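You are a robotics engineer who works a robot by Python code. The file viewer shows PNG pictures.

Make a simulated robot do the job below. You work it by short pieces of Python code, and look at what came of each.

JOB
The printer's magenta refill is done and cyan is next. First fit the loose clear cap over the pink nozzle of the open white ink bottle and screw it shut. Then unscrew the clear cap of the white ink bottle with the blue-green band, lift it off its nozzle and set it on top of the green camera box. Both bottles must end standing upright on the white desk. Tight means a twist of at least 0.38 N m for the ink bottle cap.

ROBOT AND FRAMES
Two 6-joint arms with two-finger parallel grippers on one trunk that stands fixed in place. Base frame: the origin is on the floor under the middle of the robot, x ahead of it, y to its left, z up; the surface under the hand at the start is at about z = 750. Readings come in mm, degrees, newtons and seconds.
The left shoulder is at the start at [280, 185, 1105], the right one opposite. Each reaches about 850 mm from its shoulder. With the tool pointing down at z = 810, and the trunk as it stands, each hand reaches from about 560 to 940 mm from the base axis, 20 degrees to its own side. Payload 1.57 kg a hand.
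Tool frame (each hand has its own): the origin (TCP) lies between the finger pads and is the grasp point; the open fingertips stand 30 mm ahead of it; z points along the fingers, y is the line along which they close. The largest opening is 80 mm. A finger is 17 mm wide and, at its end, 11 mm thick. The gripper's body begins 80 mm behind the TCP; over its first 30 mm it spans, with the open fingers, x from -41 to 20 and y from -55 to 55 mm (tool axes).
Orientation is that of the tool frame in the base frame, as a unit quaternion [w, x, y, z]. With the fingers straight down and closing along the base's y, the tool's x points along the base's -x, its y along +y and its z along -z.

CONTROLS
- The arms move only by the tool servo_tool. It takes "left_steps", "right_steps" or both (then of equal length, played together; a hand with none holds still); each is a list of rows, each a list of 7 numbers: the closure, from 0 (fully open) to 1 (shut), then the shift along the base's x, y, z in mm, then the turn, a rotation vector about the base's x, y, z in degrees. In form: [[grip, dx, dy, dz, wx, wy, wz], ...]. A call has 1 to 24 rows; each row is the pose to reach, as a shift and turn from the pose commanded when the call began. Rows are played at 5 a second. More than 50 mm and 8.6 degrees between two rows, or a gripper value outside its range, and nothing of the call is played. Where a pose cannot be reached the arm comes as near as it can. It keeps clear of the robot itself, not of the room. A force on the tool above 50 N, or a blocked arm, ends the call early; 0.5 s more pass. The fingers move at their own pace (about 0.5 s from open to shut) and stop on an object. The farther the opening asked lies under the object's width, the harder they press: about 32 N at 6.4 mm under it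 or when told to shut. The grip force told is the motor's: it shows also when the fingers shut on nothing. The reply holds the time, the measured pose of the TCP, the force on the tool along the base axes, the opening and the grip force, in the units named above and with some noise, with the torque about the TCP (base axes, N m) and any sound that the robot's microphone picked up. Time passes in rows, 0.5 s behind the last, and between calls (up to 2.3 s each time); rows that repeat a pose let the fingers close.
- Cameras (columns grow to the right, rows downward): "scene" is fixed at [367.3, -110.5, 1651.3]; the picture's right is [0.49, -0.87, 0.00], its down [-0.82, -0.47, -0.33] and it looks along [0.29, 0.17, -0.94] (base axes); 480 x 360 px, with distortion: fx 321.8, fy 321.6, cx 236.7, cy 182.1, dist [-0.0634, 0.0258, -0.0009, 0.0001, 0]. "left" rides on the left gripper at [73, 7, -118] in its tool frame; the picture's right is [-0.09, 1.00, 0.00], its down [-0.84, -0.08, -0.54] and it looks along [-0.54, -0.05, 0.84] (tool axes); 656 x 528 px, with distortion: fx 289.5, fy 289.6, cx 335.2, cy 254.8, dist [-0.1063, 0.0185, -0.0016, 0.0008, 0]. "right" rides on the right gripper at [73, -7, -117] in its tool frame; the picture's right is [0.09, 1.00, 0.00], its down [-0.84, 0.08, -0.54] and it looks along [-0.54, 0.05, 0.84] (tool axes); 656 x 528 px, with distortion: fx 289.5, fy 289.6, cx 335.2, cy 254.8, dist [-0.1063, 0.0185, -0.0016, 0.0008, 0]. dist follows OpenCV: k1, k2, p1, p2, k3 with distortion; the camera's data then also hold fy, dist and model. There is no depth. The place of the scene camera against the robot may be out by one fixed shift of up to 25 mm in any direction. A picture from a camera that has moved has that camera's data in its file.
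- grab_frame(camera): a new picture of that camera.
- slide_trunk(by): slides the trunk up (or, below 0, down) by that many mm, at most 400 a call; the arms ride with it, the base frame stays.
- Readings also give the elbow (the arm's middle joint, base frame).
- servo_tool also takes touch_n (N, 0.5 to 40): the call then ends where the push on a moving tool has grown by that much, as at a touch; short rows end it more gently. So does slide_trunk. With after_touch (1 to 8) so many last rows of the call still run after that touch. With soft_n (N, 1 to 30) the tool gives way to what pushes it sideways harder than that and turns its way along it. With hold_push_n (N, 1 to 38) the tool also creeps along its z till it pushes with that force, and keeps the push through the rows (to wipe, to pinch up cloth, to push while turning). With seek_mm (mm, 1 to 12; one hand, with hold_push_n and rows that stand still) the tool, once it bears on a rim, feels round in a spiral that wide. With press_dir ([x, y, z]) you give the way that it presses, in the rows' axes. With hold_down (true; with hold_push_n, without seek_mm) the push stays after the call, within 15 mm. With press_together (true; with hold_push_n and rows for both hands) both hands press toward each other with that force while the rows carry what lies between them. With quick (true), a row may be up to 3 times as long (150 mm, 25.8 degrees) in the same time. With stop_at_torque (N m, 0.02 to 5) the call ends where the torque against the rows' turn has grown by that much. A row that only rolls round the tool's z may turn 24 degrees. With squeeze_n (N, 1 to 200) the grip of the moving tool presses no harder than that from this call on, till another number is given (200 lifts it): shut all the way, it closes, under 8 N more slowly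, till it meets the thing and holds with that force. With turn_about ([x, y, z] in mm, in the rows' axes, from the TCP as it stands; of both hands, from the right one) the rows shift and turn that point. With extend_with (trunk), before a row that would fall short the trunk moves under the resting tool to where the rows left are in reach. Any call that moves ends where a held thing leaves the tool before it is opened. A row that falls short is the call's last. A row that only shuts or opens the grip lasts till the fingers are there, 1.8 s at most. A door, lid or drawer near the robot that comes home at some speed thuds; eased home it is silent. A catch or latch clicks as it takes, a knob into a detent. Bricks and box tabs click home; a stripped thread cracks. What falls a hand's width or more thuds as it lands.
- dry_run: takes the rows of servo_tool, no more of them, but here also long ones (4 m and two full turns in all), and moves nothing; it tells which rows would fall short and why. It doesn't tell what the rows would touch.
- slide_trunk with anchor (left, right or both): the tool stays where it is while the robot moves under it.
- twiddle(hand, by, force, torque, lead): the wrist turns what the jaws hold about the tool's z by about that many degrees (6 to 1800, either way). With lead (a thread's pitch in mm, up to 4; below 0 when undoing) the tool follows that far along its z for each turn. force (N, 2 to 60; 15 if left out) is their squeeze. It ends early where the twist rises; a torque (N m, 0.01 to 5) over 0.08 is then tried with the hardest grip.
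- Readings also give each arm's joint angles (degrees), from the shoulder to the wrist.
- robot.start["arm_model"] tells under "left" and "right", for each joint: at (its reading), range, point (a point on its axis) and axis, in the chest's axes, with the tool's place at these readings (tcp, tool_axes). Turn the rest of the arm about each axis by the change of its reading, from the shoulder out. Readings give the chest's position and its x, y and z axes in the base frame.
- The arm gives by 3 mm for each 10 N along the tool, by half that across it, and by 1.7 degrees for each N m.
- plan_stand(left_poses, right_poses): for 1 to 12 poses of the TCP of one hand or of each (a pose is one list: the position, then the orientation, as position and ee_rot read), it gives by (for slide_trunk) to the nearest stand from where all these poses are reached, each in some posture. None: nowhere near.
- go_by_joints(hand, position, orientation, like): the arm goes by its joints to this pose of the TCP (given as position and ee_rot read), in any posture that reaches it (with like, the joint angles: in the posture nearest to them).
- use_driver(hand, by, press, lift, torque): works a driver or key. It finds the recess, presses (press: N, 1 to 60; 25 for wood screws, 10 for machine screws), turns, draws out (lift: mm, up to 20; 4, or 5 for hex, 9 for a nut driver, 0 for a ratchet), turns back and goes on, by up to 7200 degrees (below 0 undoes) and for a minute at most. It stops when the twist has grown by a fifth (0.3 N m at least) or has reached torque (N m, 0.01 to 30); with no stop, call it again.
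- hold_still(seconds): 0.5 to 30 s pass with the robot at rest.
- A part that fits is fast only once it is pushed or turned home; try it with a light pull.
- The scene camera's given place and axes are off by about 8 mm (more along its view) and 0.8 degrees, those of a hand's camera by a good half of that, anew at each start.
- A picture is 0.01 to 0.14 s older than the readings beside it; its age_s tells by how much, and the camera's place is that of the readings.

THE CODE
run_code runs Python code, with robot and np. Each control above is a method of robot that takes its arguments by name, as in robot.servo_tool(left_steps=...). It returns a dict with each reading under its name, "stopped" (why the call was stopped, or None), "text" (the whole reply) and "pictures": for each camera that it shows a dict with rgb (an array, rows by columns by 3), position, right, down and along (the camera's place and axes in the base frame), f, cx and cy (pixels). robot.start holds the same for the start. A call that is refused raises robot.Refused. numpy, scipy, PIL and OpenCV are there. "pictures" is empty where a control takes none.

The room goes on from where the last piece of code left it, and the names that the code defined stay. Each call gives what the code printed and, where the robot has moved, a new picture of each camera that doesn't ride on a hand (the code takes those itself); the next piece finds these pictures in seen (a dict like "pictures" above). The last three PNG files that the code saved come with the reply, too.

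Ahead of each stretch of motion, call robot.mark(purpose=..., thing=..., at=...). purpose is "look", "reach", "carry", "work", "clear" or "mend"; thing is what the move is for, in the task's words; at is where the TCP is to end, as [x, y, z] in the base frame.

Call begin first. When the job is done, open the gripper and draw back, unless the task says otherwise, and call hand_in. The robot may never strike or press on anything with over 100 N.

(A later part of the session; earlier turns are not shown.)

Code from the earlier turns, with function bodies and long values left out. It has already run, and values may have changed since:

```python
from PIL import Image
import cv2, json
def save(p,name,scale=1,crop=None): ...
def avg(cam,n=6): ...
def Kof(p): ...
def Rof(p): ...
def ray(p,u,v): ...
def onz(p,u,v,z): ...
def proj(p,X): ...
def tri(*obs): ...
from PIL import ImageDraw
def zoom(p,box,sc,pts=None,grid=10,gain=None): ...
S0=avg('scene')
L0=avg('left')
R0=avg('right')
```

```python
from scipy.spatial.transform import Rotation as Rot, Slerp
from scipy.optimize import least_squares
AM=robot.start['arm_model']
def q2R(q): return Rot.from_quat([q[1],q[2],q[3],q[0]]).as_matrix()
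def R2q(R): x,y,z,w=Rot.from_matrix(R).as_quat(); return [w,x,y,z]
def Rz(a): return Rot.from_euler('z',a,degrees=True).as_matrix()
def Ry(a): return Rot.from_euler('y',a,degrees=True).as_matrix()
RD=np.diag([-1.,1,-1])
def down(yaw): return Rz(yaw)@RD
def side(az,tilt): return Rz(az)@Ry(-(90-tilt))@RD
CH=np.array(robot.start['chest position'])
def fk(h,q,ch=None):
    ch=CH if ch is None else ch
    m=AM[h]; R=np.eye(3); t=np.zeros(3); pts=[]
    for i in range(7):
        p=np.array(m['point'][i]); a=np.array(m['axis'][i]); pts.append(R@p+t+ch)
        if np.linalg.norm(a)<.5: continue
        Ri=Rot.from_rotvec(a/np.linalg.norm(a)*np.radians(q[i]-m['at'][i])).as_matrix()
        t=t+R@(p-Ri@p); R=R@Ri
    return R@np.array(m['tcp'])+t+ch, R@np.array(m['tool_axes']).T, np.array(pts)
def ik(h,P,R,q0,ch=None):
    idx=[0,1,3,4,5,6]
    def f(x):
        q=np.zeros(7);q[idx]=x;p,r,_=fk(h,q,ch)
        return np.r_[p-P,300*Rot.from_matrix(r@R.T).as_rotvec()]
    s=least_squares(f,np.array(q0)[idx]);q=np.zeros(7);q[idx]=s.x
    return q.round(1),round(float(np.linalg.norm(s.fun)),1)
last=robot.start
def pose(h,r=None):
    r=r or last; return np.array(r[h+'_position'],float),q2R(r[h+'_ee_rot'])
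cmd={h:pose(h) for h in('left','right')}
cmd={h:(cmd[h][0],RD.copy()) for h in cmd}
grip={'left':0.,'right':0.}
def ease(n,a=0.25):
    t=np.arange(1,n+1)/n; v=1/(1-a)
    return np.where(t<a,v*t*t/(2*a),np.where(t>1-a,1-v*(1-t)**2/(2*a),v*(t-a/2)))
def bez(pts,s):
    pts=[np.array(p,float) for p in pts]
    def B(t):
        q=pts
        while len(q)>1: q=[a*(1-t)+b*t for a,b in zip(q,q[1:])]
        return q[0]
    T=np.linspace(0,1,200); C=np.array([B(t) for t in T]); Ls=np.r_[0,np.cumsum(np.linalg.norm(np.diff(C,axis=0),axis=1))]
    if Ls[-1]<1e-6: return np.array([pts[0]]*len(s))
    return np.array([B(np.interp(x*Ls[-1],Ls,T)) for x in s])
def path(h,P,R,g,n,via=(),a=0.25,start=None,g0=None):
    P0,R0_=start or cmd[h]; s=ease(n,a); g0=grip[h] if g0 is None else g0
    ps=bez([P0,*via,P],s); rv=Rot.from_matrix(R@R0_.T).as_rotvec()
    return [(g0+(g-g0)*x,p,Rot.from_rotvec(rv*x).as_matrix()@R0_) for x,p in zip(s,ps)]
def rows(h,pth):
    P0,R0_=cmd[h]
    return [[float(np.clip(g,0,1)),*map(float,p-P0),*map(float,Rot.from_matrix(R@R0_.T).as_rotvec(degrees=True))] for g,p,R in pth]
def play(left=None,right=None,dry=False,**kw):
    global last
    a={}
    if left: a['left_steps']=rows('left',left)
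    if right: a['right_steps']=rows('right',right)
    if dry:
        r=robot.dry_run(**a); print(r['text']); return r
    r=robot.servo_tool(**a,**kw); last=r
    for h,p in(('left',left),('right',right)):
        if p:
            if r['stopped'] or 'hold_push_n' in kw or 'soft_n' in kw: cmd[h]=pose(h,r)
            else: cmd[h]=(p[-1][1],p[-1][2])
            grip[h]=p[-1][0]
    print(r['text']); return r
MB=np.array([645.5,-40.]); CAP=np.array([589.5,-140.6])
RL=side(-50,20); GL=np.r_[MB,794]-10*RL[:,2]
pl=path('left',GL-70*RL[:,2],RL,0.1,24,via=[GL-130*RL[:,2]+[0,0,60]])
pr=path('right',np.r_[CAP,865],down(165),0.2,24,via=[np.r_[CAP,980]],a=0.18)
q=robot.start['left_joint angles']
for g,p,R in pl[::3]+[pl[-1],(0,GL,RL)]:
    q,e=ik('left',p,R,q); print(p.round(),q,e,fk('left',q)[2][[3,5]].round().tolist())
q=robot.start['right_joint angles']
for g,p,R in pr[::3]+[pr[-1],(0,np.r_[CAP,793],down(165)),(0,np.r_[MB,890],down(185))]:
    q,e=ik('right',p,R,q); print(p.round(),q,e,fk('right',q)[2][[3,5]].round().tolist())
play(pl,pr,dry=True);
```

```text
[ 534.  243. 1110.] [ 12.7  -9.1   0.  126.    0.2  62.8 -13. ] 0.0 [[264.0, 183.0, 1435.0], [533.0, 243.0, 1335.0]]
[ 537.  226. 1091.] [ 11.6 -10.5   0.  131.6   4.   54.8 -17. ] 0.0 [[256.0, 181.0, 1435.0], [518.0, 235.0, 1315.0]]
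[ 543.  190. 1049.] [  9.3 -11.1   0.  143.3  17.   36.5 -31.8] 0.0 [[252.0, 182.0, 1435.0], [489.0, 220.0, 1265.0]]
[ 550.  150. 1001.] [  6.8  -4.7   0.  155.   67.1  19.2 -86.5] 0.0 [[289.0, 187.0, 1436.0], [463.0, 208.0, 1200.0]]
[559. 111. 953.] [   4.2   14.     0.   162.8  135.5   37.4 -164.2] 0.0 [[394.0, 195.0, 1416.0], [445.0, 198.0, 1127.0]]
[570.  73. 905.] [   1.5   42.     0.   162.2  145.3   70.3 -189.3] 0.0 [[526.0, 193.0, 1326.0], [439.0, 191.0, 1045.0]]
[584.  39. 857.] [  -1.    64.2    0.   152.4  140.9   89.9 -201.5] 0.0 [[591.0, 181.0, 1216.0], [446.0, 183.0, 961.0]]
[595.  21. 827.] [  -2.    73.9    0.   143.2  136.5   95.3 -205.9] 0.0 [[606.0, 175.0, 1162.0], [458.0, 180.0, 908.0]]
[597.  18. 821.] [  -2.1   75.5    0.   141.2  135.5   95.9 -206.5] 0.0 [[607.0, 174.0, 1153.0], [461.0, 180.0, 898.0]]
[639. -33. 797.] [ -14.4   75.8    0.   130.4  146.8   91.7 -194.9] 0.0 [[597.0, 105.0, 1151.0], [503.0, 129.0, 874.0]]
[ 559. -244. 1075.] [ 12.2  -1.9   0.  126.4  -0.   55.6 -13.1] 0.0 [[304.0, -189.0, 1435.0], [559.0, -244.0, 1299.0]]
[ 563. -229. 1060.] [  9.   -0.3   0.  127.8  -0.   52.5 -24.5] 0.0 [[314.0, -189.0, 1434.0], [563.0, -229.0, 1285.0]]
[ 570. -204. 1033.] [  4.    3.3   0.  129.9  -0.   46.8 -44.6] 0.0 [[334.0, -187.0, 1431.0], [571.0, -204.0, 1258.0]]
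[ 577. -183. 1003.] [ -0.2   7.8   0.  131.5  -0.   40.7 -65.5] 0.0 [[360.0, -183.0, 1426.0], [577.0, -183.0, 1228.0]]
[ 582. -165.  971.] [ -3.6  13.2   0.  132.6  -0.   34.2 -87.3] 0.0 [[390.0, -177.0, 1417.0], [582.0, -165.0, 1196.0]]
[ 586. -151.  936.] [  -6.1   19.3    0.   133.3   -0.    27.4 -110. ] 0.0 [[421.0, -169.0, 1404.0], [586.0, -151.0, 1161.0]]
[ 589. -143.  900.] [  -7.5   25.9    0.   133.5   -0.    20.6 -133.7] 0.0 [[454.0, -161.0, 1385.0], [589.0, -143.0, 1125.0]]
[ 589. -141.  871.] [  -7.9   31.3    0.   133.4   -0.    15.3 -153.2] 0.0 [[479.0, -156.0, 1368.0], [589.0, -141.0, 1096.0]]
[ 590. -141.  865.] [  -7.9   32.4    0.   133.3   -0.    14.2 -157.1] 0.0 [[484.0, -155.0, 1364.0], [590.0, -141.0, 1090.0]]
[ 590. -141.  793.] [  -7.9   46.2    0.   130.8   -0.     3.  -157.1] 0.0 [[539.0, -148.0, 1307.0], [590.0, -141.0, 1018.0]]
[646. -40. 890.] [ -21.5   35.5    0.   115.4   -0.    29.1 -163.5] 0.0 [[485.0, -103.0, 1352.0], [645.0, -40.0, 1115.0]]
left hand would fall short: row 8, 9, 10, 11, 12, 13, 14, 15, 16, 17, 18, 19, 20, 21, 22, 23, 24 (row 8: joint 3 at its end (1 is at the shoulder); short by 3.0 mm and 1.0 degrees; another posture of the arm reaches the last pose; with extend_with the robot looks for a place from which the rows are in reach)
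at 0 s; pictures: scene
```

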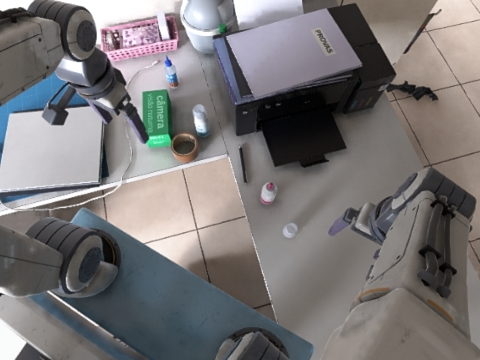

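```python
RL=side(-70,20); GL=np.r_[MB,794]-10*RL[:,2]; PL=GL-70*RL[:,2]
qL0=np.array(robot.start['left_joint angles'])
qL1,e=ik('left',PL,RL,[0,70,0,125,-60,-90,-20]); print(qL1,e)
qg,e=ik('left',GL,RL,qL1); print(qg,fk('left',qg)[2][[3,4,5]].round())
def jpath(h,q0,q1,P,R,g,n,a=0.2,shape=None):
    s=ease(n,a); out=[]; P0,R0_=cmd[h]
    p0,r0,_=fk(h,q0); p1,r1,_=fk(h,q1)
    e0=Rot.from_matrix(R0_@r0.T).as_rotvec(); e1=Rot.from_matrix(R@r1.T).as_rotvec(); qs=[]
    for x in s:
        w=np.full(7,x) if shape is None else shape(x)
        q=q0+(q1-q0)*w; p,r,_=fk(h,q); qs.append(q)
        out.append((grip[h]+(g-grip[h])*x,p+(P0-p0)*(1-x)+(P-p1)*x,Rot.from_rotvec(e0*(1-x)+e1*x).as_matrix()@r))
    return out,qs
def steps(h,pth):
    pp=[(0,*cmd[h])]+pth
    return max(np.linalg.norm(b[1]-a[1]) for a,b in zip(pp,pp[1:])),max(np.degrees(Rot.from_matrix(b[2]@a[2].T).magnitude()) for a,b in zip(pp,pp[1:]))
pl,qs=jpath('left',qL0,qL1,PL,RL,0.1,24)
for (g,p,R),q in zip(pl,qs): print(p.round(),R[:,2].round(2),q.round())
print(steps('left',pl),steps('right',pr))
play(pl,pr,dry=True);
```

```text
[  9.1  69.4   0.  127.2 -73.8 -73.9 -17. ] 0.0
[ -3.7  73.3   0.  120.4 -62.5 -75.9 -12.9] [[ 604.  165. 1166.]
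 [ 617.  165. 1067.]
 [ 570.  168.  874.]]
[ 536.  246. 1110.] [ 0.    0.01 -1.  ] [ 13.  -9.   0. 126.  -0.  62. -13.]
[ 544.  251. 1104.] [ 0.02  0.03 -1.  ] [ 13.  -7.   0. 126.  -2.  60. -13.]
[ 557.  260. 1094.] [ 0.04  0.06 -1.  ] [ 13.  -5.   0. 126.  -4.  57. -13.]
[ 574.  271. 1080.] [ 0.07  0.1  -0.99] [ 13.  -2.   0. 126.  -6.  51. -13.]
[ 596.  283. 1063.] [ 0.11  0.15 -0.98] [ 12.   2.   0. 126. -10.  45. -14.]
[ 619.  293. 1044.] [ 0.16  0.18 -0.97] [ 12.   6.   0. 126. -14.  37. -14.]
[ 641.  298. 1024.] [ 0.22  0.2  -0.95] [ 12.  10.   0. 126. -18.  30. -14.]
[ 662.  299. 1004.] [ 0.27  0.2  -0.94] [ 12.  14.   0. 126. -22.  23. -14.]
[681. 296. 983.] [ 0.33  0.19 -0.93] [ 12.  18.   0. 126. -25.  16. -14.]
[698. 288. 962.] [ 0.38  0.15 -0.91] [ 11.  22.   0. 126. -29.   9. -15.]
[712. 276. 941.] [ 0.43  0.1  -0.9 ] [ 11.  26.   0. 126. -33.   2. -15.]
[722. 259. 919.] [ 0.46  0.03 -0.88] [ 11.  30.   0. 127. -37.  -5. -15.]
[729. 239. 898.] [ 0.49 -0.05 -0.87] [ 11.  34.   0. 127. -41. -12. -15.]
[731. 217. 878.] [ 0.51 -0.14 -0.85] [ 11.  38.   0. 127. -45. -20. -15.]
[728. 191. 860.] [ 0.51 -0.25 -0.82] [ 10.  42.   0. 127. -48. -27. -16.]
[721. 165. 844.] [ 0.51 -0.36 -0.78] [ 10.  47.   0. 127. -52. -34. -16.]
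[710. 138. 831.] [ 0.49 -0.47 -0.74] [ 10.  51.   0. 127. -56. -41. -16.]
[695. 111. 822.] [ 0.46 -0.58 -0.68] [ 10.  55.   0. 127. -60. -48. -16.]
[676.  85. 816.] [ 0.42 -0.68 -0.6 ] [ 10.  59.   0. 127. -64. -55. -16.]
[657.  63. 815.] [ 0.39 -0.76 -0.52] [  9.  63.   0. 127. -67. -62. -17.]
[641.  48. 816.] [ 0.36 -0.82 -0.45] [  9.  66.   0. 127. -70. -67. -17.]
[629.  38. 819.] [ 0.34 -0.86 -0.39] [  9.  68.   0. 127. -72. -71. -17.]
[622.  32. 821.] [ 0.33 -0.88 -0.35] [  9.  69.   0. 127. -73. -73. -17.]
[620.  31. 821.] [ 0.32 -0.88 -0.34] [  9.  69.   0. 127. -74. -74. -17.]
(np.float64(32.23911386165879), np.float64(7.506791145601603)) (np.float64(12.427785754123848), np.float64(8.384146341463438))
every row is in reach
at 0 s; pictures: scene
```

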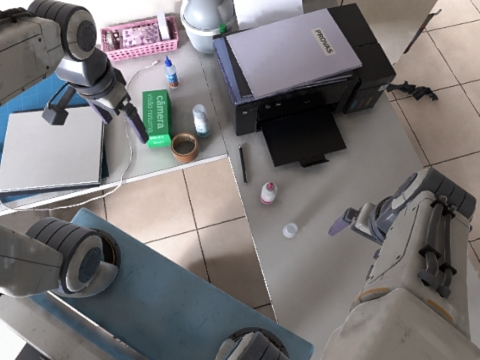

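```python
def wik(h,W,q,ch=None):
    q=np.array(q,float)
    def f(x):
        q[[0,1,3]]=x; return fk(h,q,ch)[2][5]-W
    s=least_squares(f,q[[0,1,3]].copy()); q[[0,1,3]]=s.x; return q.copy()
def sm(x): x=np.clip(x,0,1); return x*x*(3-2*x)
def wpath(h,q0,q1,P,R,g,n,via=(),a=0.2,w5=lambda x:x,w6=lambda x:x,w7=lambda x:x,start=None):
    s=ease(n,a); out=[]; P0,R0_=start or cmd[h]
    p0,r0,j0=fk(h,q0); p1,r1,j1=fk(h,q1); Ws=bez([j0[5],*via,j1[5]],s)
    e0=Rot.from_matrix(R0_@r0.T).as_rotvec(); e1=Rot.from_matrix(R@r1.T).as_rotvec(); qs=[]; q=q0.copy()
    for x,W in zip(s,Ws):
        q=wik(h,W,q); q[4:]=q0[4:]+(q1-q0)[4:]*np.array([w5(x),w6(x),w7(x)]); p,r,_=fk(h,q); qs.append(q.copy())
        out.append((grip[h]+(g-grip[h])*x,p+(P0-p0)*(1-x)+(P-p1)*x,Rot.from_rotvec(e0*(1-x)+e1*x).as_matrix()@r))
    return out,qs
pl,qs=wpath('left',qL0,qL1,PL,RL,0.1,24,via=[[560,225,1115]],w5=lambda x:np.clip((x-.4)/.6,0,1)**1.1)
for (g,p,R),q,(g2,p2,R2) in zip(pl,qs,pr): print(p.round(),R[:,2].round(2),q.round(),'cam',(p+R@[73,7,-118]).round(),'r',p2.round())
print(steps('left',pl),steps('right',pr))
play(pl,pr,dry=True);
```

```text
[ 535.  244. 1109.] [ 0.  0. -1.] [ 13.  -9.   0. 126.   0.  62. -13.] cam [ 462.  251. 1227.] r [ 559. -244. 1075.]
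[ 539.  244. 1102.] [ 0.02  0.   -1.  ] [ 13.  -8.   0. 127.   0.  60. -13.] cam [ 464.  251. 1219.] r [ 560. -241. 1072.]
[ 545.  244. 1090.] [ 0.04  0.01 -1.  ] [ 12.  -7.   0. 129.   0.  57. -13.] cam [ 467.  251. 1206.] r [ 561. -235. 1067.]
[ 553.  244. 1074.] [ 0.06  0.01 -1.  ] [ 12.  -5.   0. 130.   0.  51. -13.] cam [ 472.  251. 1187.] r [ 563. -229. 1060.]
[ 562.  244. 1054.] [ 0.1   0.02 -0.99] [ 12.  -3.   0. 133.   0.  45. -14.] cam [ 478.  251. 1164.] r [ 566. -220. 1051.]
[ 572.  243. 1032.] [ 0.13  0.03 -0.99] [ 11.  -0.   0. 135.   0.  37. -14.] cam [ 485.  251. 1139.] r [ 568. -212. 1042.]
[ 582.  243. 1010.] [ 0.17  0.03 -0.99] [ 11.   3.   0. 137.   0.  30. -14.] cam [ 490.  251. 1115.] r [ 570. -204. 1033.]
[591. 243. 989.] [ 0.2   0.04 -0.98] [ 10.   7.   0. 138.   0.  23. -14.] cam [ 496.  251. 1090.] r [ 573. -197. 1023.]
[599. 243. 968.] [ 0.23  0.04 -0.97] [ 10.  11.   0. 140.   0.  16. -14.] cam [ 502.  251. 1066.] r [ 575. -189. 1013.]
[608. 243. 947.] [ 0.26  0.05 -0.96] [ 10.  15.   0. 141.   0.   9. -15.] cam [ 507.  251. 1042.] r [ 577. -183. 1003.]
[617. 243. 926.] [ 0.3   0.05 -0.95] [ 10.  19.   0. 141.  -5.   2. -15.] cam [ 514.  257. 1019.] r [ 579. -176.  993.]
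[626. 239. 906.] [ 0.34  0.04 -0.94] [  9.  24.   0. 141. -10.  -5. -15.] cam [522. 262. 995.] r [ 581. -170.  982.]
[635. 230. 886.] [ 0.37 -0.   -0.93] [  9.  29.   0. 141. -16. -12. -15.] cam [531. 264. 972.] r [ 582. -165.  971.]
[644. 215. 868.] [ 0.41 -0.06 -0.91] [  9.  34.   0. 141. -23. -20. -15.] cam [541. 263. 947.] r [ 584. -160.  960.]
[651. 195. 850.] [ 0.44 -0.15 -0.88] [  9.  39.   0. 140. -29. -27. -16.] cam [551. 259. 923.] r [ 585. -155.  948.]
[656. 171. 835.] [ 0.46 -0.26 -0.85] [  9.  44.   0. 139. -35. -34. -16.] cam [561. 250. 899.] r [ 586. -151.  936.]
[657. 145. 823.] [ 0.47 -0.37 -0.8 ] [  9.  48.   0. 138. -42. -41. -16.] cam [569. 239. 875.] r [ 587. -148.  925.]
[655. 117. 815.] [ 0.46 -0.5  -0.73] [  9.  53.   0. 136. -49. -48. -16.] cam [575. 224. 853.] r [ 588. -145.  912.]
[649.  89. 812.] [ 0.44 -0.62 -0.65] [  9.  58.   0. 134. -56. -55. -16.] cam [580. 207. 833.] r [ 589. -143.  900.]
[641.  65. 812.] [ 0.41 -0.73 -0.55] [  9.  62.   0. 132. -62. -62. -17.] cam [582. 191. 817.] r [ 589. -142.  888.]
[633.  49. 815.] [ 0.37 -0.8  -0.47] [  9.  65.   0. 130. -67. -67. -17.] cam [582. 178. 805.] r [ 589. -141.  878.]
[626.  38. 818.] [ 0.35 -0.85 -0.4 ] [  9.  68.   0. 128. -71. -71. -17.] cam [581. 168. 798.] r [ 589. -141.  871.]
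[621.  32. 820.] [ 0.33 -0.87 -0.36] [  9.  69.   0. 127. -73. -73. -17.] cam [580. 163. 794.] r [ 589. -141.  866.]
[620.  31. 821.] [ 0.32 -0.88 -0.34] [  9.  69.   0. 127. -74. -74. -17.] cam [580. 161. 793.] r [ 590. -141.  865.]
(np.float64(29.135217128855725), np.float64(9.076959133668636)) (np.float64(12.427785754123848), np.float64(8.384146341463438))
every row is in reach
at 0 s; pictures: scene
```

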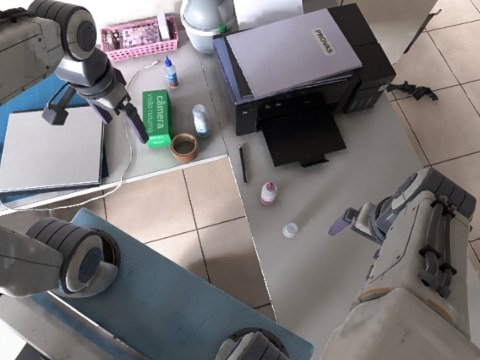

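```python
def sd_cyl(P,c,r,z1):
    a=np.linalg.norm(P[:,:2]-c,axis=1)-r; b=P[:,2]-z1
    return np.hypot(np.maximum(a,0),np.maximum(b,0))+np.minimum(np.maximum(a,b),0)
def sd_box(P,o,ang,lx,ly,z1,z0=-1e3):
    u=np.array([np.cos(np.radians(ang)),np.sin(np.radians(ang))]); v=np.array([-u[1],u[0]]); d=P[:,:2]-o
    x=d@u;y=d@v; q=np.stack([np.maximum(lx[0]-x,x-lx[1]),np.maximum(ly[0]-y,y-ly[1]),np.maximum(z0-P[:,2],P[:,2]-z1)],1)
    return np.linalg.norm(np.maximum(q,0),axis=1)+np.minimum(q.max(1),0)
CY=np.array([734.,231.])
OBS={'tape':lambda P:sd_cyl(P,[653,244],41,804),'cyan':lambda P:sd_cyl(P,CY,20,891),'mag':lambda P:sd_cyl(P,MB,20,890),
 'box':lambda P:sd_box(P,[649,287],36.5,(0,162),(0,75),833),'printer':lambda P:sd_box(P,[772,134],45,(0,350),(-450,0),942),
 'tray':lambda P:sd_box(P,[730,-25],45,(-25,150),(-220,0),800),'glue':lambda P:sd_cyl(P,[861,420],20,880),
 'desk':lambda P:np.minimum(sd_box(P,[710,131],46,(-900,600),(-600,0),754),sd_box(P,[710,131],46,(0,600),(-600,1200),754))}
def handpts(h,g):
    w=40*(1-g); pts=[]
    for s in(-1,1):
        for z in np.linspace(-80,30,12):
            t=11+(30-z)/110*10
            for x in(-9,9):
                for y in(w,w+t): pts.append([x,s*y,z,0])
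    for x in np.linspace(-41,20,4):
        for y in np.linspace(-55,55,6):
            for z in(-80,-110): pts.append([x,y,z,0])
    pts.append([76,7 if h=='left' else -7,-126,28])
    for z in(-140,-170,-200,-225): pts.append([0,0,z,55])
    return np.array(pts,float)
def clear(h,pth):
    best={}
    for i,(g,p,R) in enumerate(pth):
        H=handpts(h,g); P=p+H[:,:3]@R.T
        for k,f in OBS.items():
            d=f(P)-H[:,3]; j=d.argmin()
            if k not in best or d[j]<best[k][0]: best[k]=(round(float(d[j]),1),i,H[j,:3].round().tolist())
    return {k:v for k,v in best.items() if v[0]<80}
RL=side(-66,20); GL=np.r_[MB,794]-10*RL[:,2]; PL=GL-62*RL[:,2]+[0,0,8]
qL1,e=ik('left',PL,RL,qL1); qg,e=ik('left',GL,RL,qL1); print(qL1,qg,fk('left',qg)[2][[3,4,5]].round())
pl,qs=wpath('left',qL0,qL1,PL,RL,0.1,24,via=[[570,150,1080]],a=0.15,w5=lambda x:np.clip((x-.38)/.62,0,1),w6=lambda x:x+0.25*x*(1-x))
for (g,p,R),q,(g2,p2,R2) in zip(pl,qs,pr): print(p.round(),R[:,2].round(2),q.round(),'cam',(p+R@[73,7,-118]).round(),'r',p2.round())
print(steps('left',pl),steps('right',pr)); print(clear('left',pl)); print(clear('right',pr))
play(pl,pr,dry=True);
```

```text
[  6.5  69.1   0.  130.9 -66.9 -77.  -19.5] [ -5.1  73.6   0.  122.9 -56.9 -78.6 -14.7] [[ 604.  157. 1164.]
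 [ 612.  157. 1065.]
 [ 556.  162.  875.]]
[ 537.  243. 1109.] [ 0.01  0.   -1.  ] [ 13.  -9.   0. 126.   0.  62. -13.] cam [ 462.  250. 1226.] r [ 559. -244. 1075.]
[ 544.  242. 1100.] [ 0.04  0.01 -1.  ] [ 12.  -8.   0. 127.   0.  58. -13.] cam [ 467.  249. 1215.] r [ 560. -241. 1072.]
[ 557.  238. 1087.] [ 0.09  0.02 -1.  ] [ 11.  -7.   0. 129.   0.  53. -13.] cam [ 474.  247. 1198.] r [ 561. -235. 1067.]
[ 574.  234. 1069.] [ 0.15  0.02 -0.99] [  9.  -5.   0. 132.   0.  45. -14.] cam [ 484.  243. 1175.] r [ 563. -229. 1060.]
[ 590.  228. 1051.] [ 0.21  0.03 -0.98] [  8.  -2.   0. 134.   0.  37. -14.] cam [ 494.  240. 1151.] r [ 566. -220. 1051.]
[ 604.  223. 1033.] [ 0.27  0.03 -0.96] [  7.   0.   0. 136.   0.  29. -14.] cam [ 504.  236. 1128.] r [ 568. -212. 1042.]
[ 617.  217. 1015.] [ 0.32  0.03 -0.95] [  5.   3.   0. 137.   0.  21. -15.] cam [ 513.  233. 1105.] r [ 570. -204. 1033.]
[629. 211. 998.] [ 0.36  0.03 -0.93] [  4.   7.   0. 139.   0.  13. -15.] cam [ 521.  229. 1083.] r [ 573. -197. 1023.]
[640. 206. 980.] [ 0.4   0.02 -0.91] [  3.  11.   0. 140.   0.   6. -15.] cam [ 528.  226. 1061.] r [ 575. -189. 1013.]
[650. 201. 963.] [ 0.44  0.02 -0.9 ] [  2.  15.   0. 141.  -2.  -2. -16.] cam [ 536.  226. 1039.] r [ 577. -183. 1003.]
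[658. 193. 945.] [ 0.48 -0.01 -0.88] [  2.  19.   0. 142.  -8.  -9. -16.] cam [ 545.  227. 1018.] r [ 579. -176.  993.]
[665. 180. 928.] [ 0.5  -0.05 -0.86] [  1.  23.   0. 142. -13. -16. -16.] cam [554. 226. 997.] r [ 581. -170.  982.]
[670. 164. 910.] [ 0.52 -0.11 -0.84] [  1.  28.   0. 142. -18. -22. -17.] cam [562. 223. 975.] r [ 582. -165.  971.]
[672. 146. 893.] [ 0.53 -0.19 -0.82] [  1.  32.   0. 142. -24. -29. -17.] cam [569. 217. 953.] r [ 584. -160.  960.]
[671. 126. 877.] [ 0.54 -0.28 -0.8 ] [  0.  37.   0. 141. -29. -36. -17.] cam [574. 210. 931.] r [ 585. -155.  948.]
[668. 106. 862.] [ 0.53 -0.37 -0.77] [  1.  42.   0. 141. -34. -42. -18.] cam [578. 201. 909.] r [ 586. -151.  936.]
[662.  86. 850.] [ 0.51 -0.46 -0.73] [  1.  46.   0. 140. -39. -48. -18.] cam [580. 192. 887.] r [ 587. -148.  925.]
[655.  68. 839.] [ 0.49 -0.56 -0.67] [  1.  51.   0. 138. -45. -54. -18.] cam [580. 182. 867.] r [ 588. -145.  912.]
[647.  52. 832.] [ 0.46 -0.64 -0.61] [  2.  56.   0. 137. -50. -60. -18.] cam [579. 172. 848.] r [ 589. -143.  900.]
[638.  39. 828.] [ 0.43 -0.72 -0.54] [  3.  60.   0. 135. -55. -65. -19.] cam [577. 164. 830.] r [ 589. -142.  888.]
[629.  29. 826.] [ 0.41 -0.79 -0.46] [  5.  64.   0. 133. -60. -70. -19.] cam [574. 156. 815.] r [ 589. -141.  878.]
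[623.  24. 826.] [ 0.39 -0.83 -0.4 ] [  6.  67.   0. 132. -64. -74. -19.] cam [571. 152. 806.] r [ 589. -141.  871.]
[619.  22. 826.] [ 0.38 -0.85 -0.36] [  6.  69.   0. 131. -66. -76. -19.] cam [570. 149. 800.] r [ 589. -141.  866.]
[618.  22. 827.] [ 0.38 -0.86 -0.34] [  7.  69.   0. 131. -67. -77. -20.] cam [569. 149. 798.] r [ 590. -141.  865.]
(np.float64(25.490757791351097), np.float64(6.691683959676574)) (np.float64(12.427785754123848), np.float64(8.384146341463438))
{'tape': (45.0, 19, [76.0, 7.0, -126.0]), 'cyan': (18.7, 12, [9.0, 49.0, 30.0]), 'mag': (22.8, 19, [-9.0, -36.0, 30.0]), 'printer': (50.0, 14, [-9.0, 48.0, 30.0]), 'tray': (68.8, 20, [-9.0, 47.0, 30.0]), 'desk': (46.9, 19, [9.0, -47.0, 30.0])}
{'mag': (46.3, 23, [9.0, -48.0, -30.0])}
every row is in reach
at 0 s; pictures: scene
```

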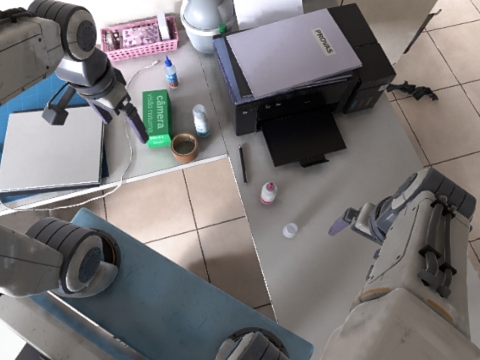

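```python
for vx,vy,k,s5 in [(560,150,0.1,.4),(560,150,0,.42),(555,130,0.1,.4),(560,120,0.05,.42),(550,150,0.1,.42)]:
    pl,qs=wpath('left',qL0,qL1,PL,RL,0.1,24,via=[[vx,vy,1080]],a=0.15,w5=lambda x:np.clip((x-s5)/(1-s5),0,1),w6=lambda x:x+k*x*(1-x))
    print(vx,vy,k,s5,np.round(steps('left',pl),1),np.max(qs,0)[3].round(1),{a:b[:2] for a,b in clear('left',pl).items()})
```

```text
560 150 0.1 0.4 [25.2  7.1] 143.1 {'tape': (46.4, 19), 'cyan': (30.2, 12), 'mag': (27.2, 20), 'printer': (67.9, 15), 'tray': (69.7, 21), 'desk': (39.0, 18)}
560 150 0 0.42 [25.2  7.5] 143.1 {'tape': (43.2, 14), 'cyan': (39.9, 12), 'mag': (28.8, 20), 'box': (74.5, 11), 'printer': (76.2, 15), 'tray': (69.9, 21), 'desk': (33.1, 18)}
555 130 0.1 0.4 [25.2  6.9] 143.6 {'tape': (50.6, 19), 'cyan': (41.2, 11), 'mag': (28.2, 20), 'printer': (75.4, 14), 'tray': (69.3, 21), 'desk': (37.6, 18)}
560 120 0.05 0.42 [25.   7.1] 143.0 {'tape': (50.4, 19), 'cyan': (44.9, 11), 'mag': (28.2, 20), 'printer': (76.4, 14), 'tray': (68.9, 21), 'desk': (34.0, 18)}
550 150 0.1 0.42 [25.3  7.2] 144.1 {'tape': (48.3, 19), 'cyan': (36.1, 12), 'mag': (28.2, 20), 'printer': (74.1, 15), 'tray': (70.2, 21), 'desk': (38.1, 18)}
at 0 s; pictures: none, as the robot has not moved
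```

```python
pl,qs=wpath('left',qL0,qL1,PL,RL,0.1,24,via=[[557,120,1080]],a=0.15,w5=lambda x:np.clip((x-.42)/.58,0,1),w6=lambda x:x+0.1*x*(1-x))
print(clear('left',pl))
d=play(pl,pr,dry=True)
if 'every row is in reach' in d['text']:
    robot.mark(purpose='reach',thing='loose clear cap and open magenta ink bottle',at=[*map(float,CAP),865.])
    r=play(pl,pr)
    L1=avg('left');R1=avg('right')
    save(L1,'l.png',2); save(R1,'r.png',2)
```

```text
{'tape': (51.2, 19, [76.0, 7.0, -126.0]), 'cyan': (42.1, 11, [-9.0, 49.0, 30.0]), 'mag': (27.6, 20, [-9.0, -36.0, 30.0]), 'printer': (73.4, 14, [-9.0, 48.0, 30.0]), 'tray': (68.9, 21, [-9.0, 47.0, 30.0]), 'desk': (36.6, 18, [9.0, -48.0, 30.0])}
every row is in reach
time: 5.2
left_position: [616.9, 20.9, 827.0]
left_ee_rot: [0.48, 0.446, 0.687, -0.312]
left_wrist_force: [-0.3, 0.8, -0.1]
left_moment: [0.01, -0.01, 0.02]
left_finger_gap: 70.9
left_grasp_force: 0.1
left_joint angles: [6.8, 69.2, 0.0, 131.0, -67.0, -77.0, -19.8]
left_elbow: [599.9, 225.7, 1185.9]
right_position: [589.0, -141.2, 866.2]
right_ee_rot: [0.0, 0.991, -0.132, 0.0]
right_wrist_force: [0.0, 0.4, 0.5]
right_moment: [0.02, -0.03, 0.0]
right_finger_gap: 65.0
right_grasp_force: 0.1
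right_joint angles: [-8.0, 32.2, 0.0, 133.3, 0.5, 14.5, -157.3]
right_elbow: [481.6, -155.9, 1365.2]
left joints allow a turn about the tool's z of: [150.0, -190.0]
right joints allow a turn about the tool's z of: [330.0, -10.0]
trunk travel left (down, up): [-700.0, 290.0]
chest position: [280.3, 1.3, 1105.2]
chest axes: [[1.0, 0.0, -0.0001], [0.0, 1.0, 0.0], [0.0001, 0.0, 1.0]]
at 5 s; pictures: scene, l.png, r.png
```

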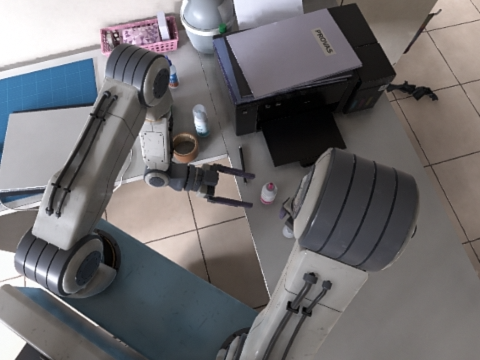

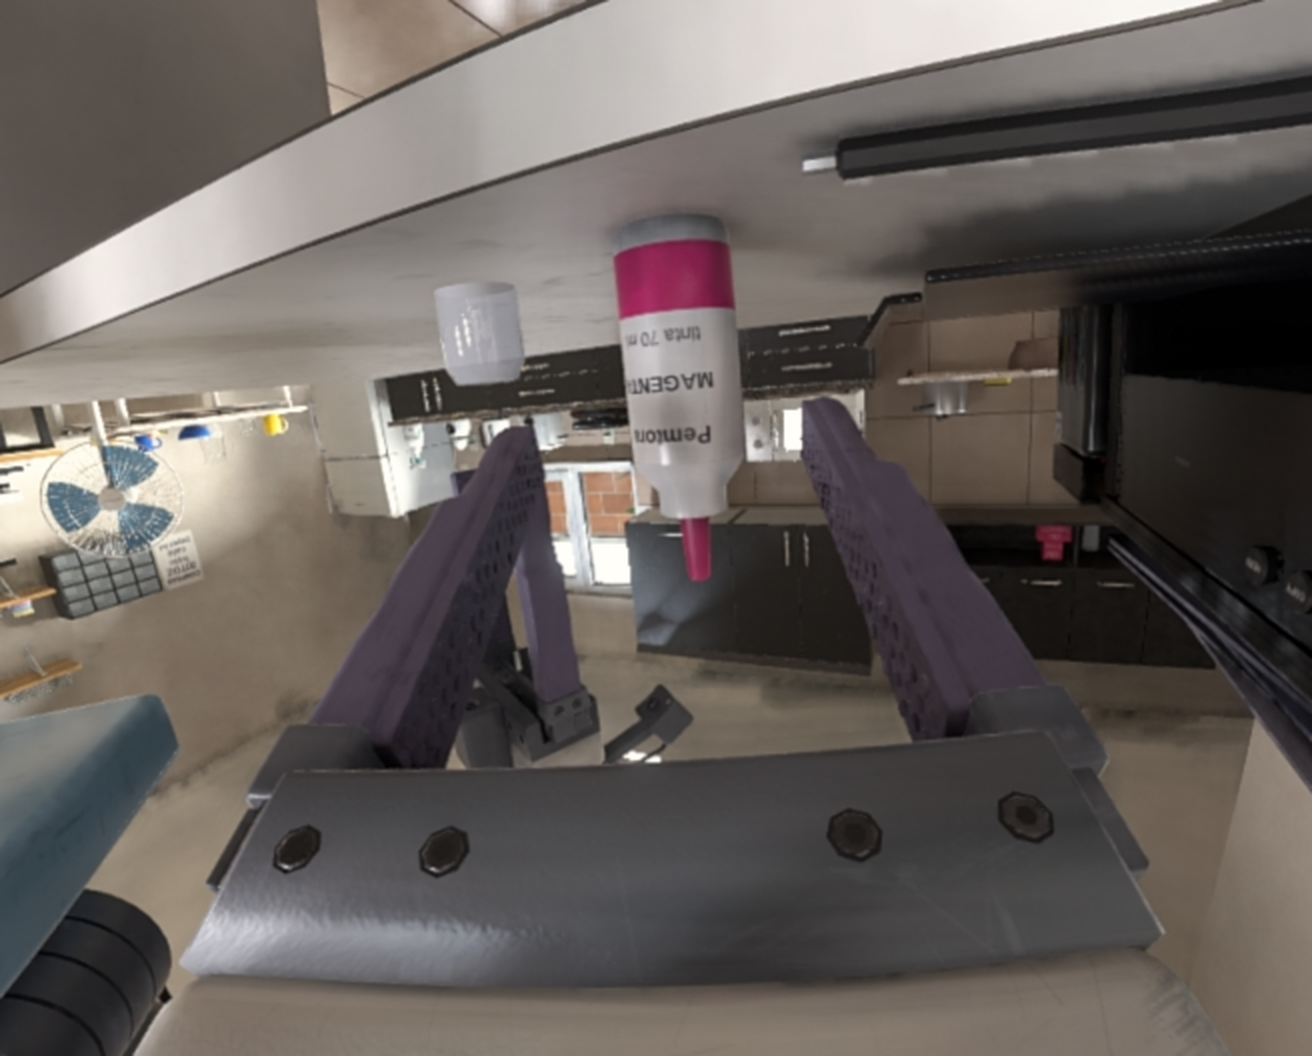

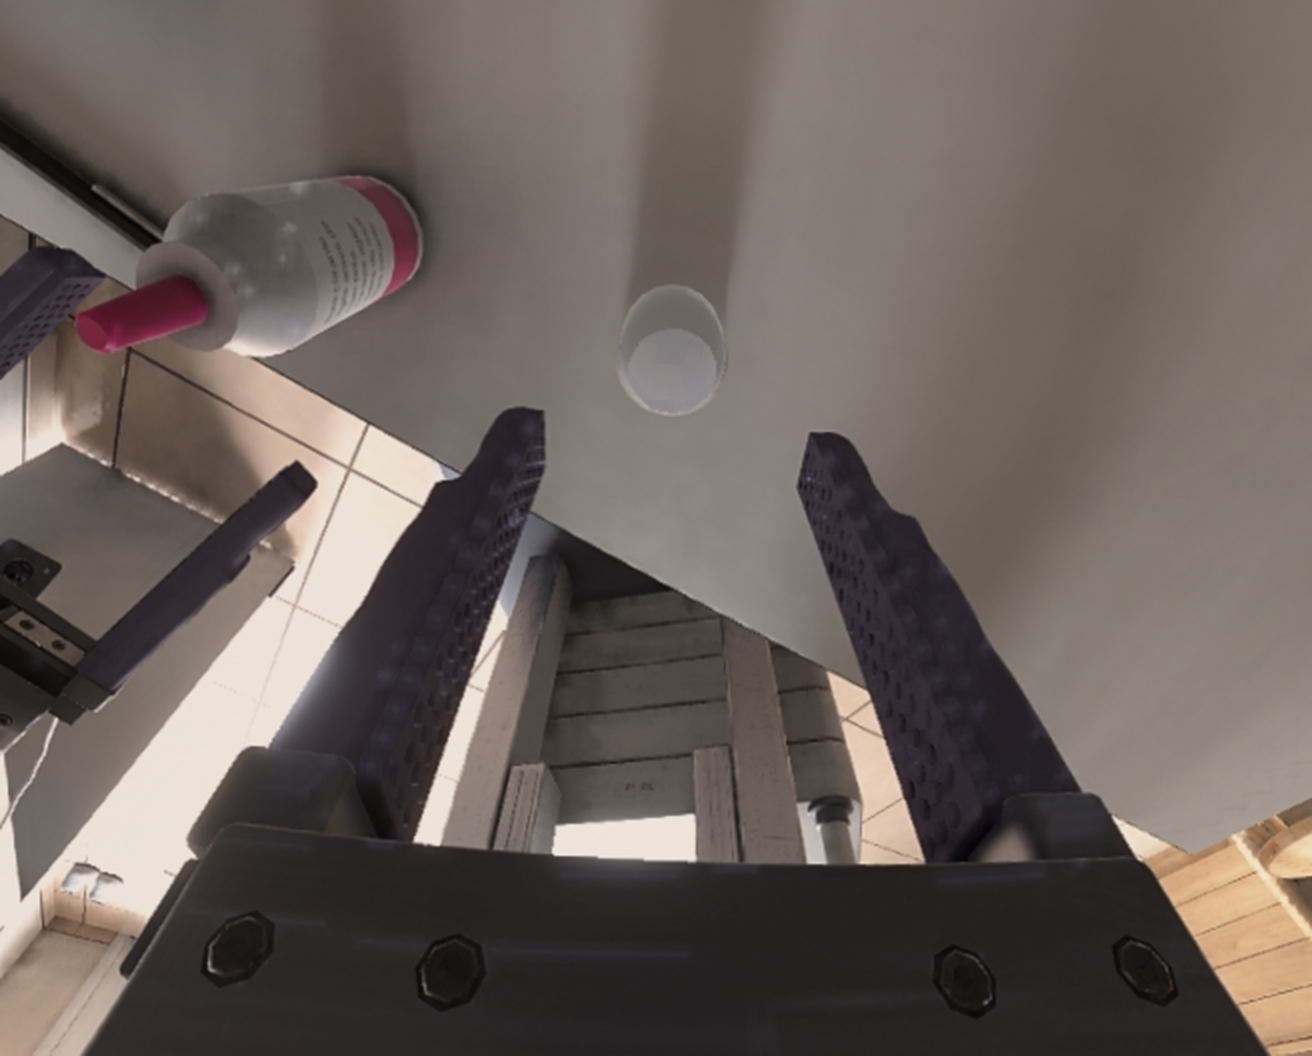

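```python
r1=r
zoom(L1,(200,60,440,305),5).save('l.png')
zoom(R1,(20,70,230,200),6).save('r.png')
zoom(R1,(290,130,380,220),10,gain=1).save('r2.png')
```

```text
at 5 s; pictures: l.png, r.png, r2.png
```

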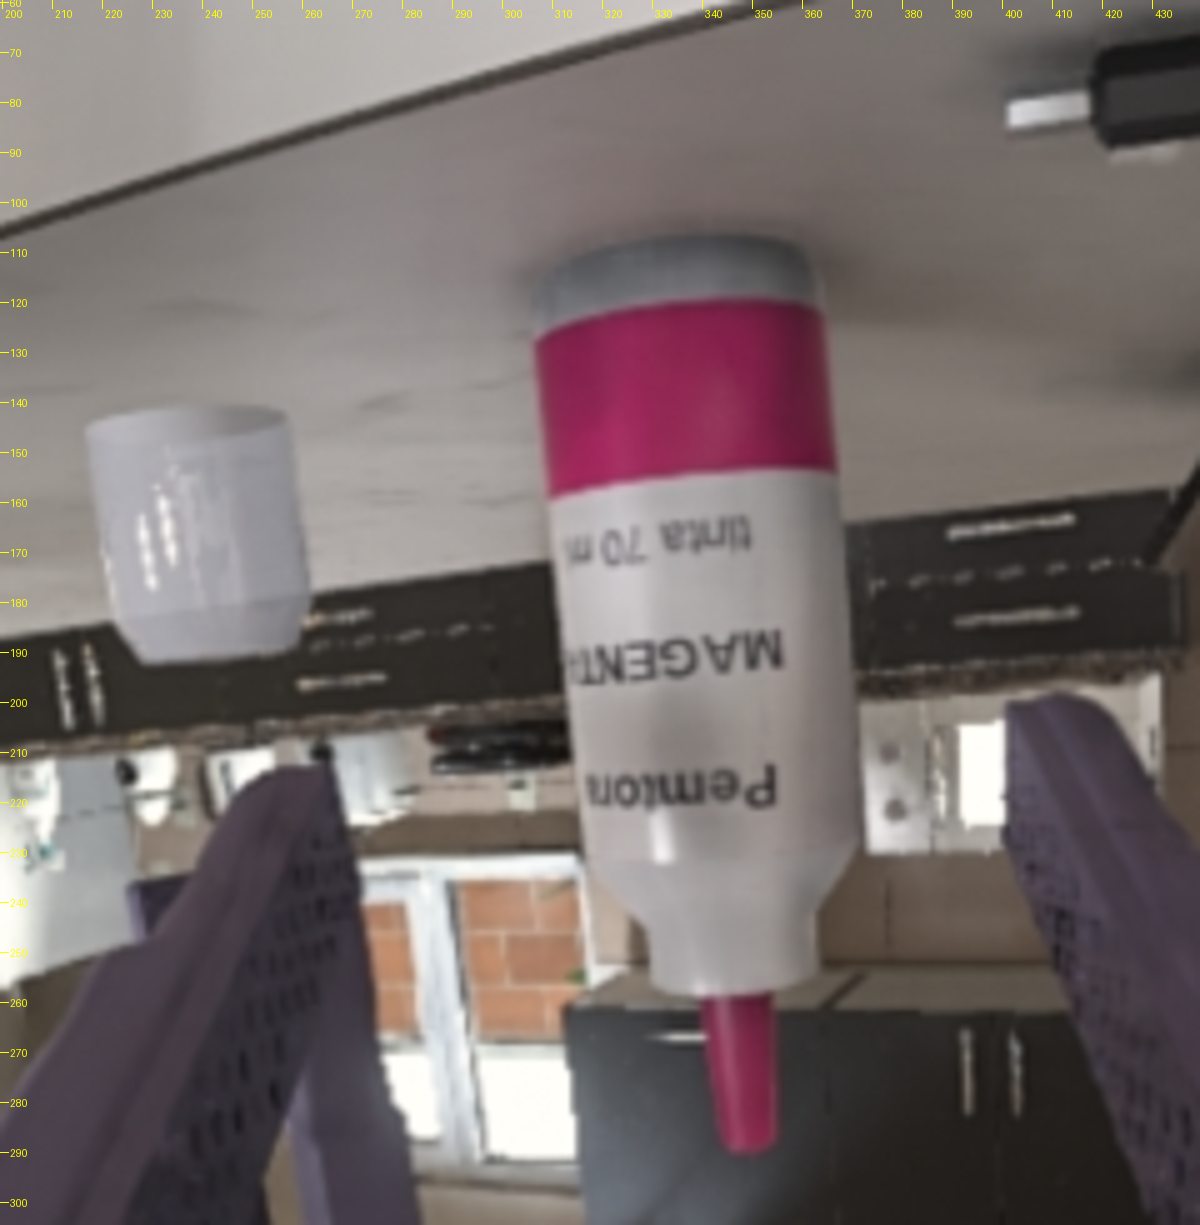

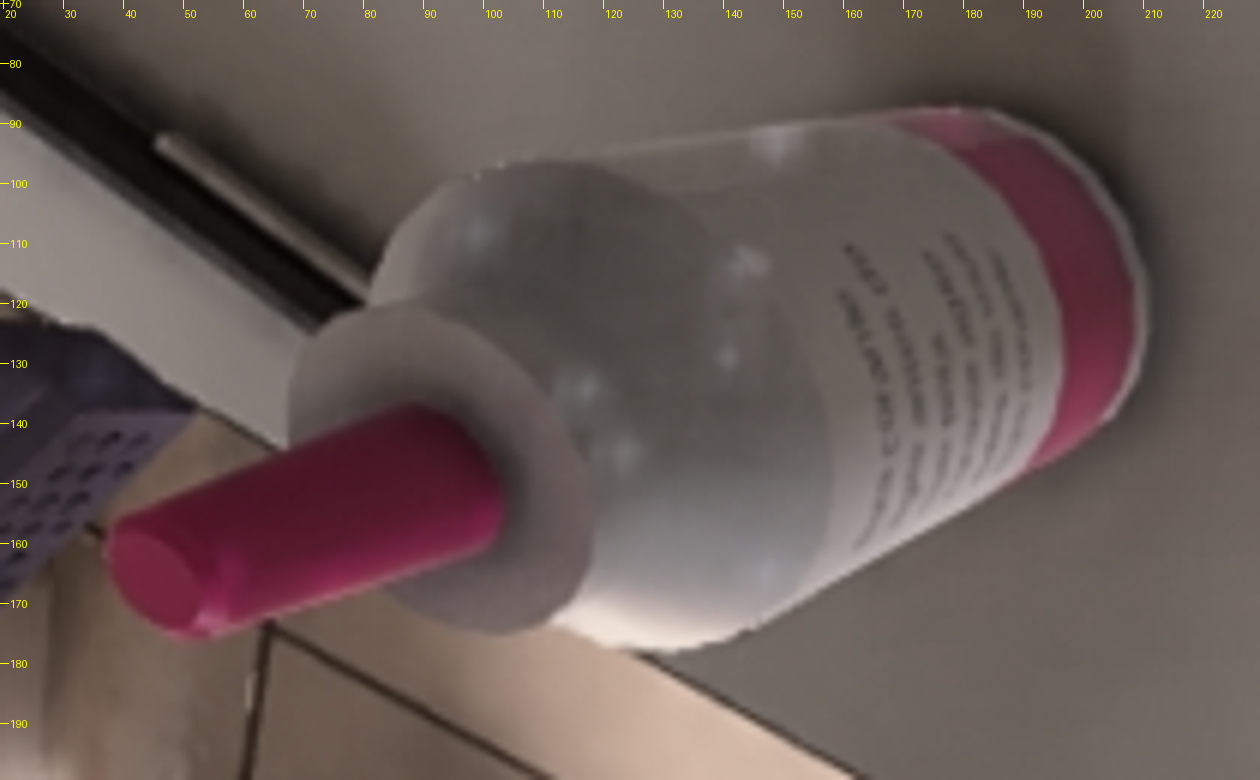

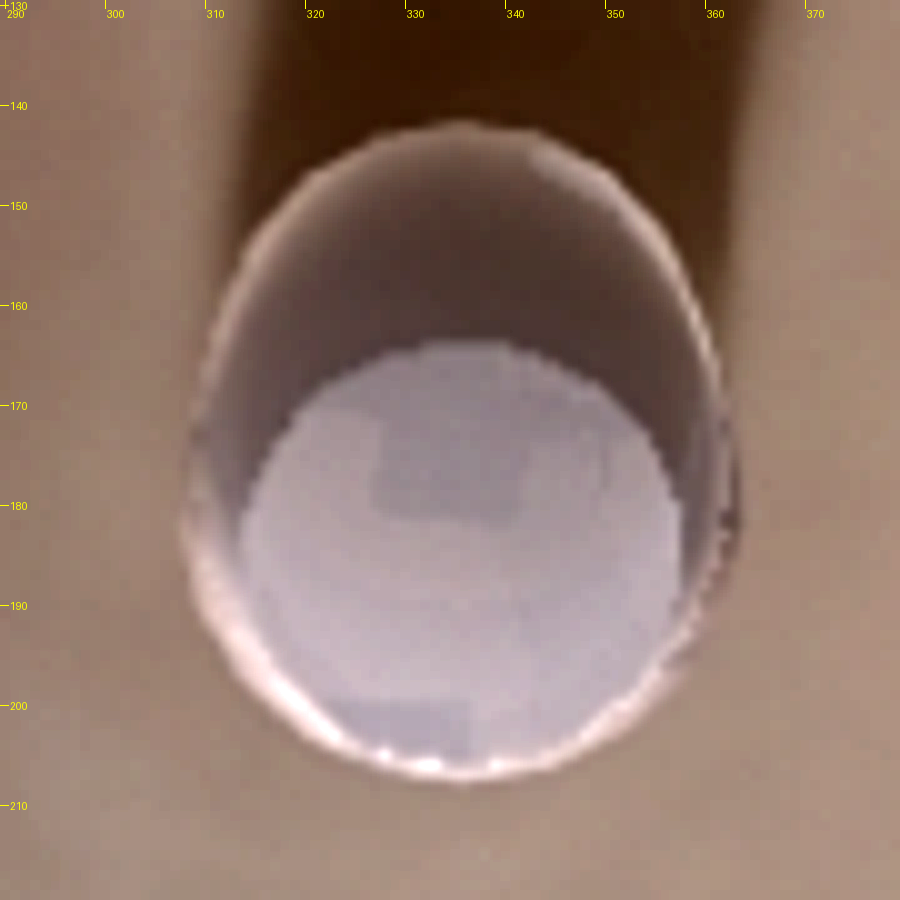

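```python
def tile(ims,cols):
    w=max(i.width for i in ims);h=max(i.height for i in ims);o=Image.new('RGB',(w*cols,h*-(-len(ims)//cols)))
    for k,i in enumerate(ims): o.paste(i,(k%cols*w,k//cols*h))
    return o
def zc(p,u,v,r=20,sc=8,**k): return zoom(p,(int(u)-r,int(v)-r,int(u)+r,int(v)+r),sc,**k)
tile([zc(L0,u,v,gain=1) for u,v in[(148,424),(222,425),(427,417),(513,408)]]+[zc(R0,u,v,gain=1) for u,v in[(119,474),(225,486),(482,490),(572,485)]],4).save('a.png')
tile([zc(L0,258,228,30,10,gain=1),zc(L0,412,212,30,10,gain=1),zc(R0,254,218,30,10,gain=1),zc(R0,418,232,30,10,gain=1)],2).save('b.png')
for h,p in(('left',L0),('right',R0)):
    P,R=pose(h,robot.start)
    print(h,proj(p,[P+R@[x,y,30] for y in(-40,40) for x in(8.5,-8.5)]).round(1).tolist())
    print(R.T@(p['position']-P),(R.T@Rof(p)).round(4).T)
for h,p in(('left',L1),('right',R1)):
    P,R=pose(h,r1); print(R.T@(p['position']-P),(R.T@Rof(p)).round(4).T, cmd[h][1].T@(p['position']-cmd[h][0]))
print([robot.grab_frame(camera='left')['pictures']['left']['position'] for _ in range(4)])
print(robot.grab_frame(camera='left').keys())
```

```text
left [[264.7, 219.1], [271.0, 245.1], [408.8, 207.1], [407.6, 234.3]]
[  75.     6.1 -115.8] [[-0.0918  0.9957  0.0021]
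 [-0.8367 -0.076  -0.5424]
 [-0.5399 -0.0516  0.8402]]
right [[265.3, 203.5], [266.3, 230.9], [409.3, 216.1], [402.7, 242.1]]
[  73.51810636   -7.84681811 -116.75318189] [[ 9.420e-02  9.956e-01 -3.000e-04]
 [-8.357e-01  7.890e-02 -5.436e-01]
 [-5.412e-01  5.140e-02  8.393e-01]]
[  73.67735365    5.33254432 -116.68411001] [[-9.170e-02  9.958e-01 -8.000e-04]
 [-8.379e-01 -7.770e-02 -5.404e-01]
 [-5.382e-01 -4.900e-02  8.414e-01]] [  72.99646221    3.97027999 -116.56845868]
[  75.04035808   -5.63867534 -115.1       ] [[ 0.0923  0.9958  0.0024]
 [-0.8358  0.0787 -0.5433]
 [-0.5412  0.0481  0.8396]] [  74.72947752   -4.70161568 -116.3       ]
[array([566.9, 146.3, 797.9]), array([566.9, 146.3, 797.9]), array([566.9, 146.3, 797.9]), array([566.9, 146.3, 797.9])]
dict_keys(['stopped', 'text', 'taken', 'pictures'])
at 5 s; pictures: a.png, b.png
```

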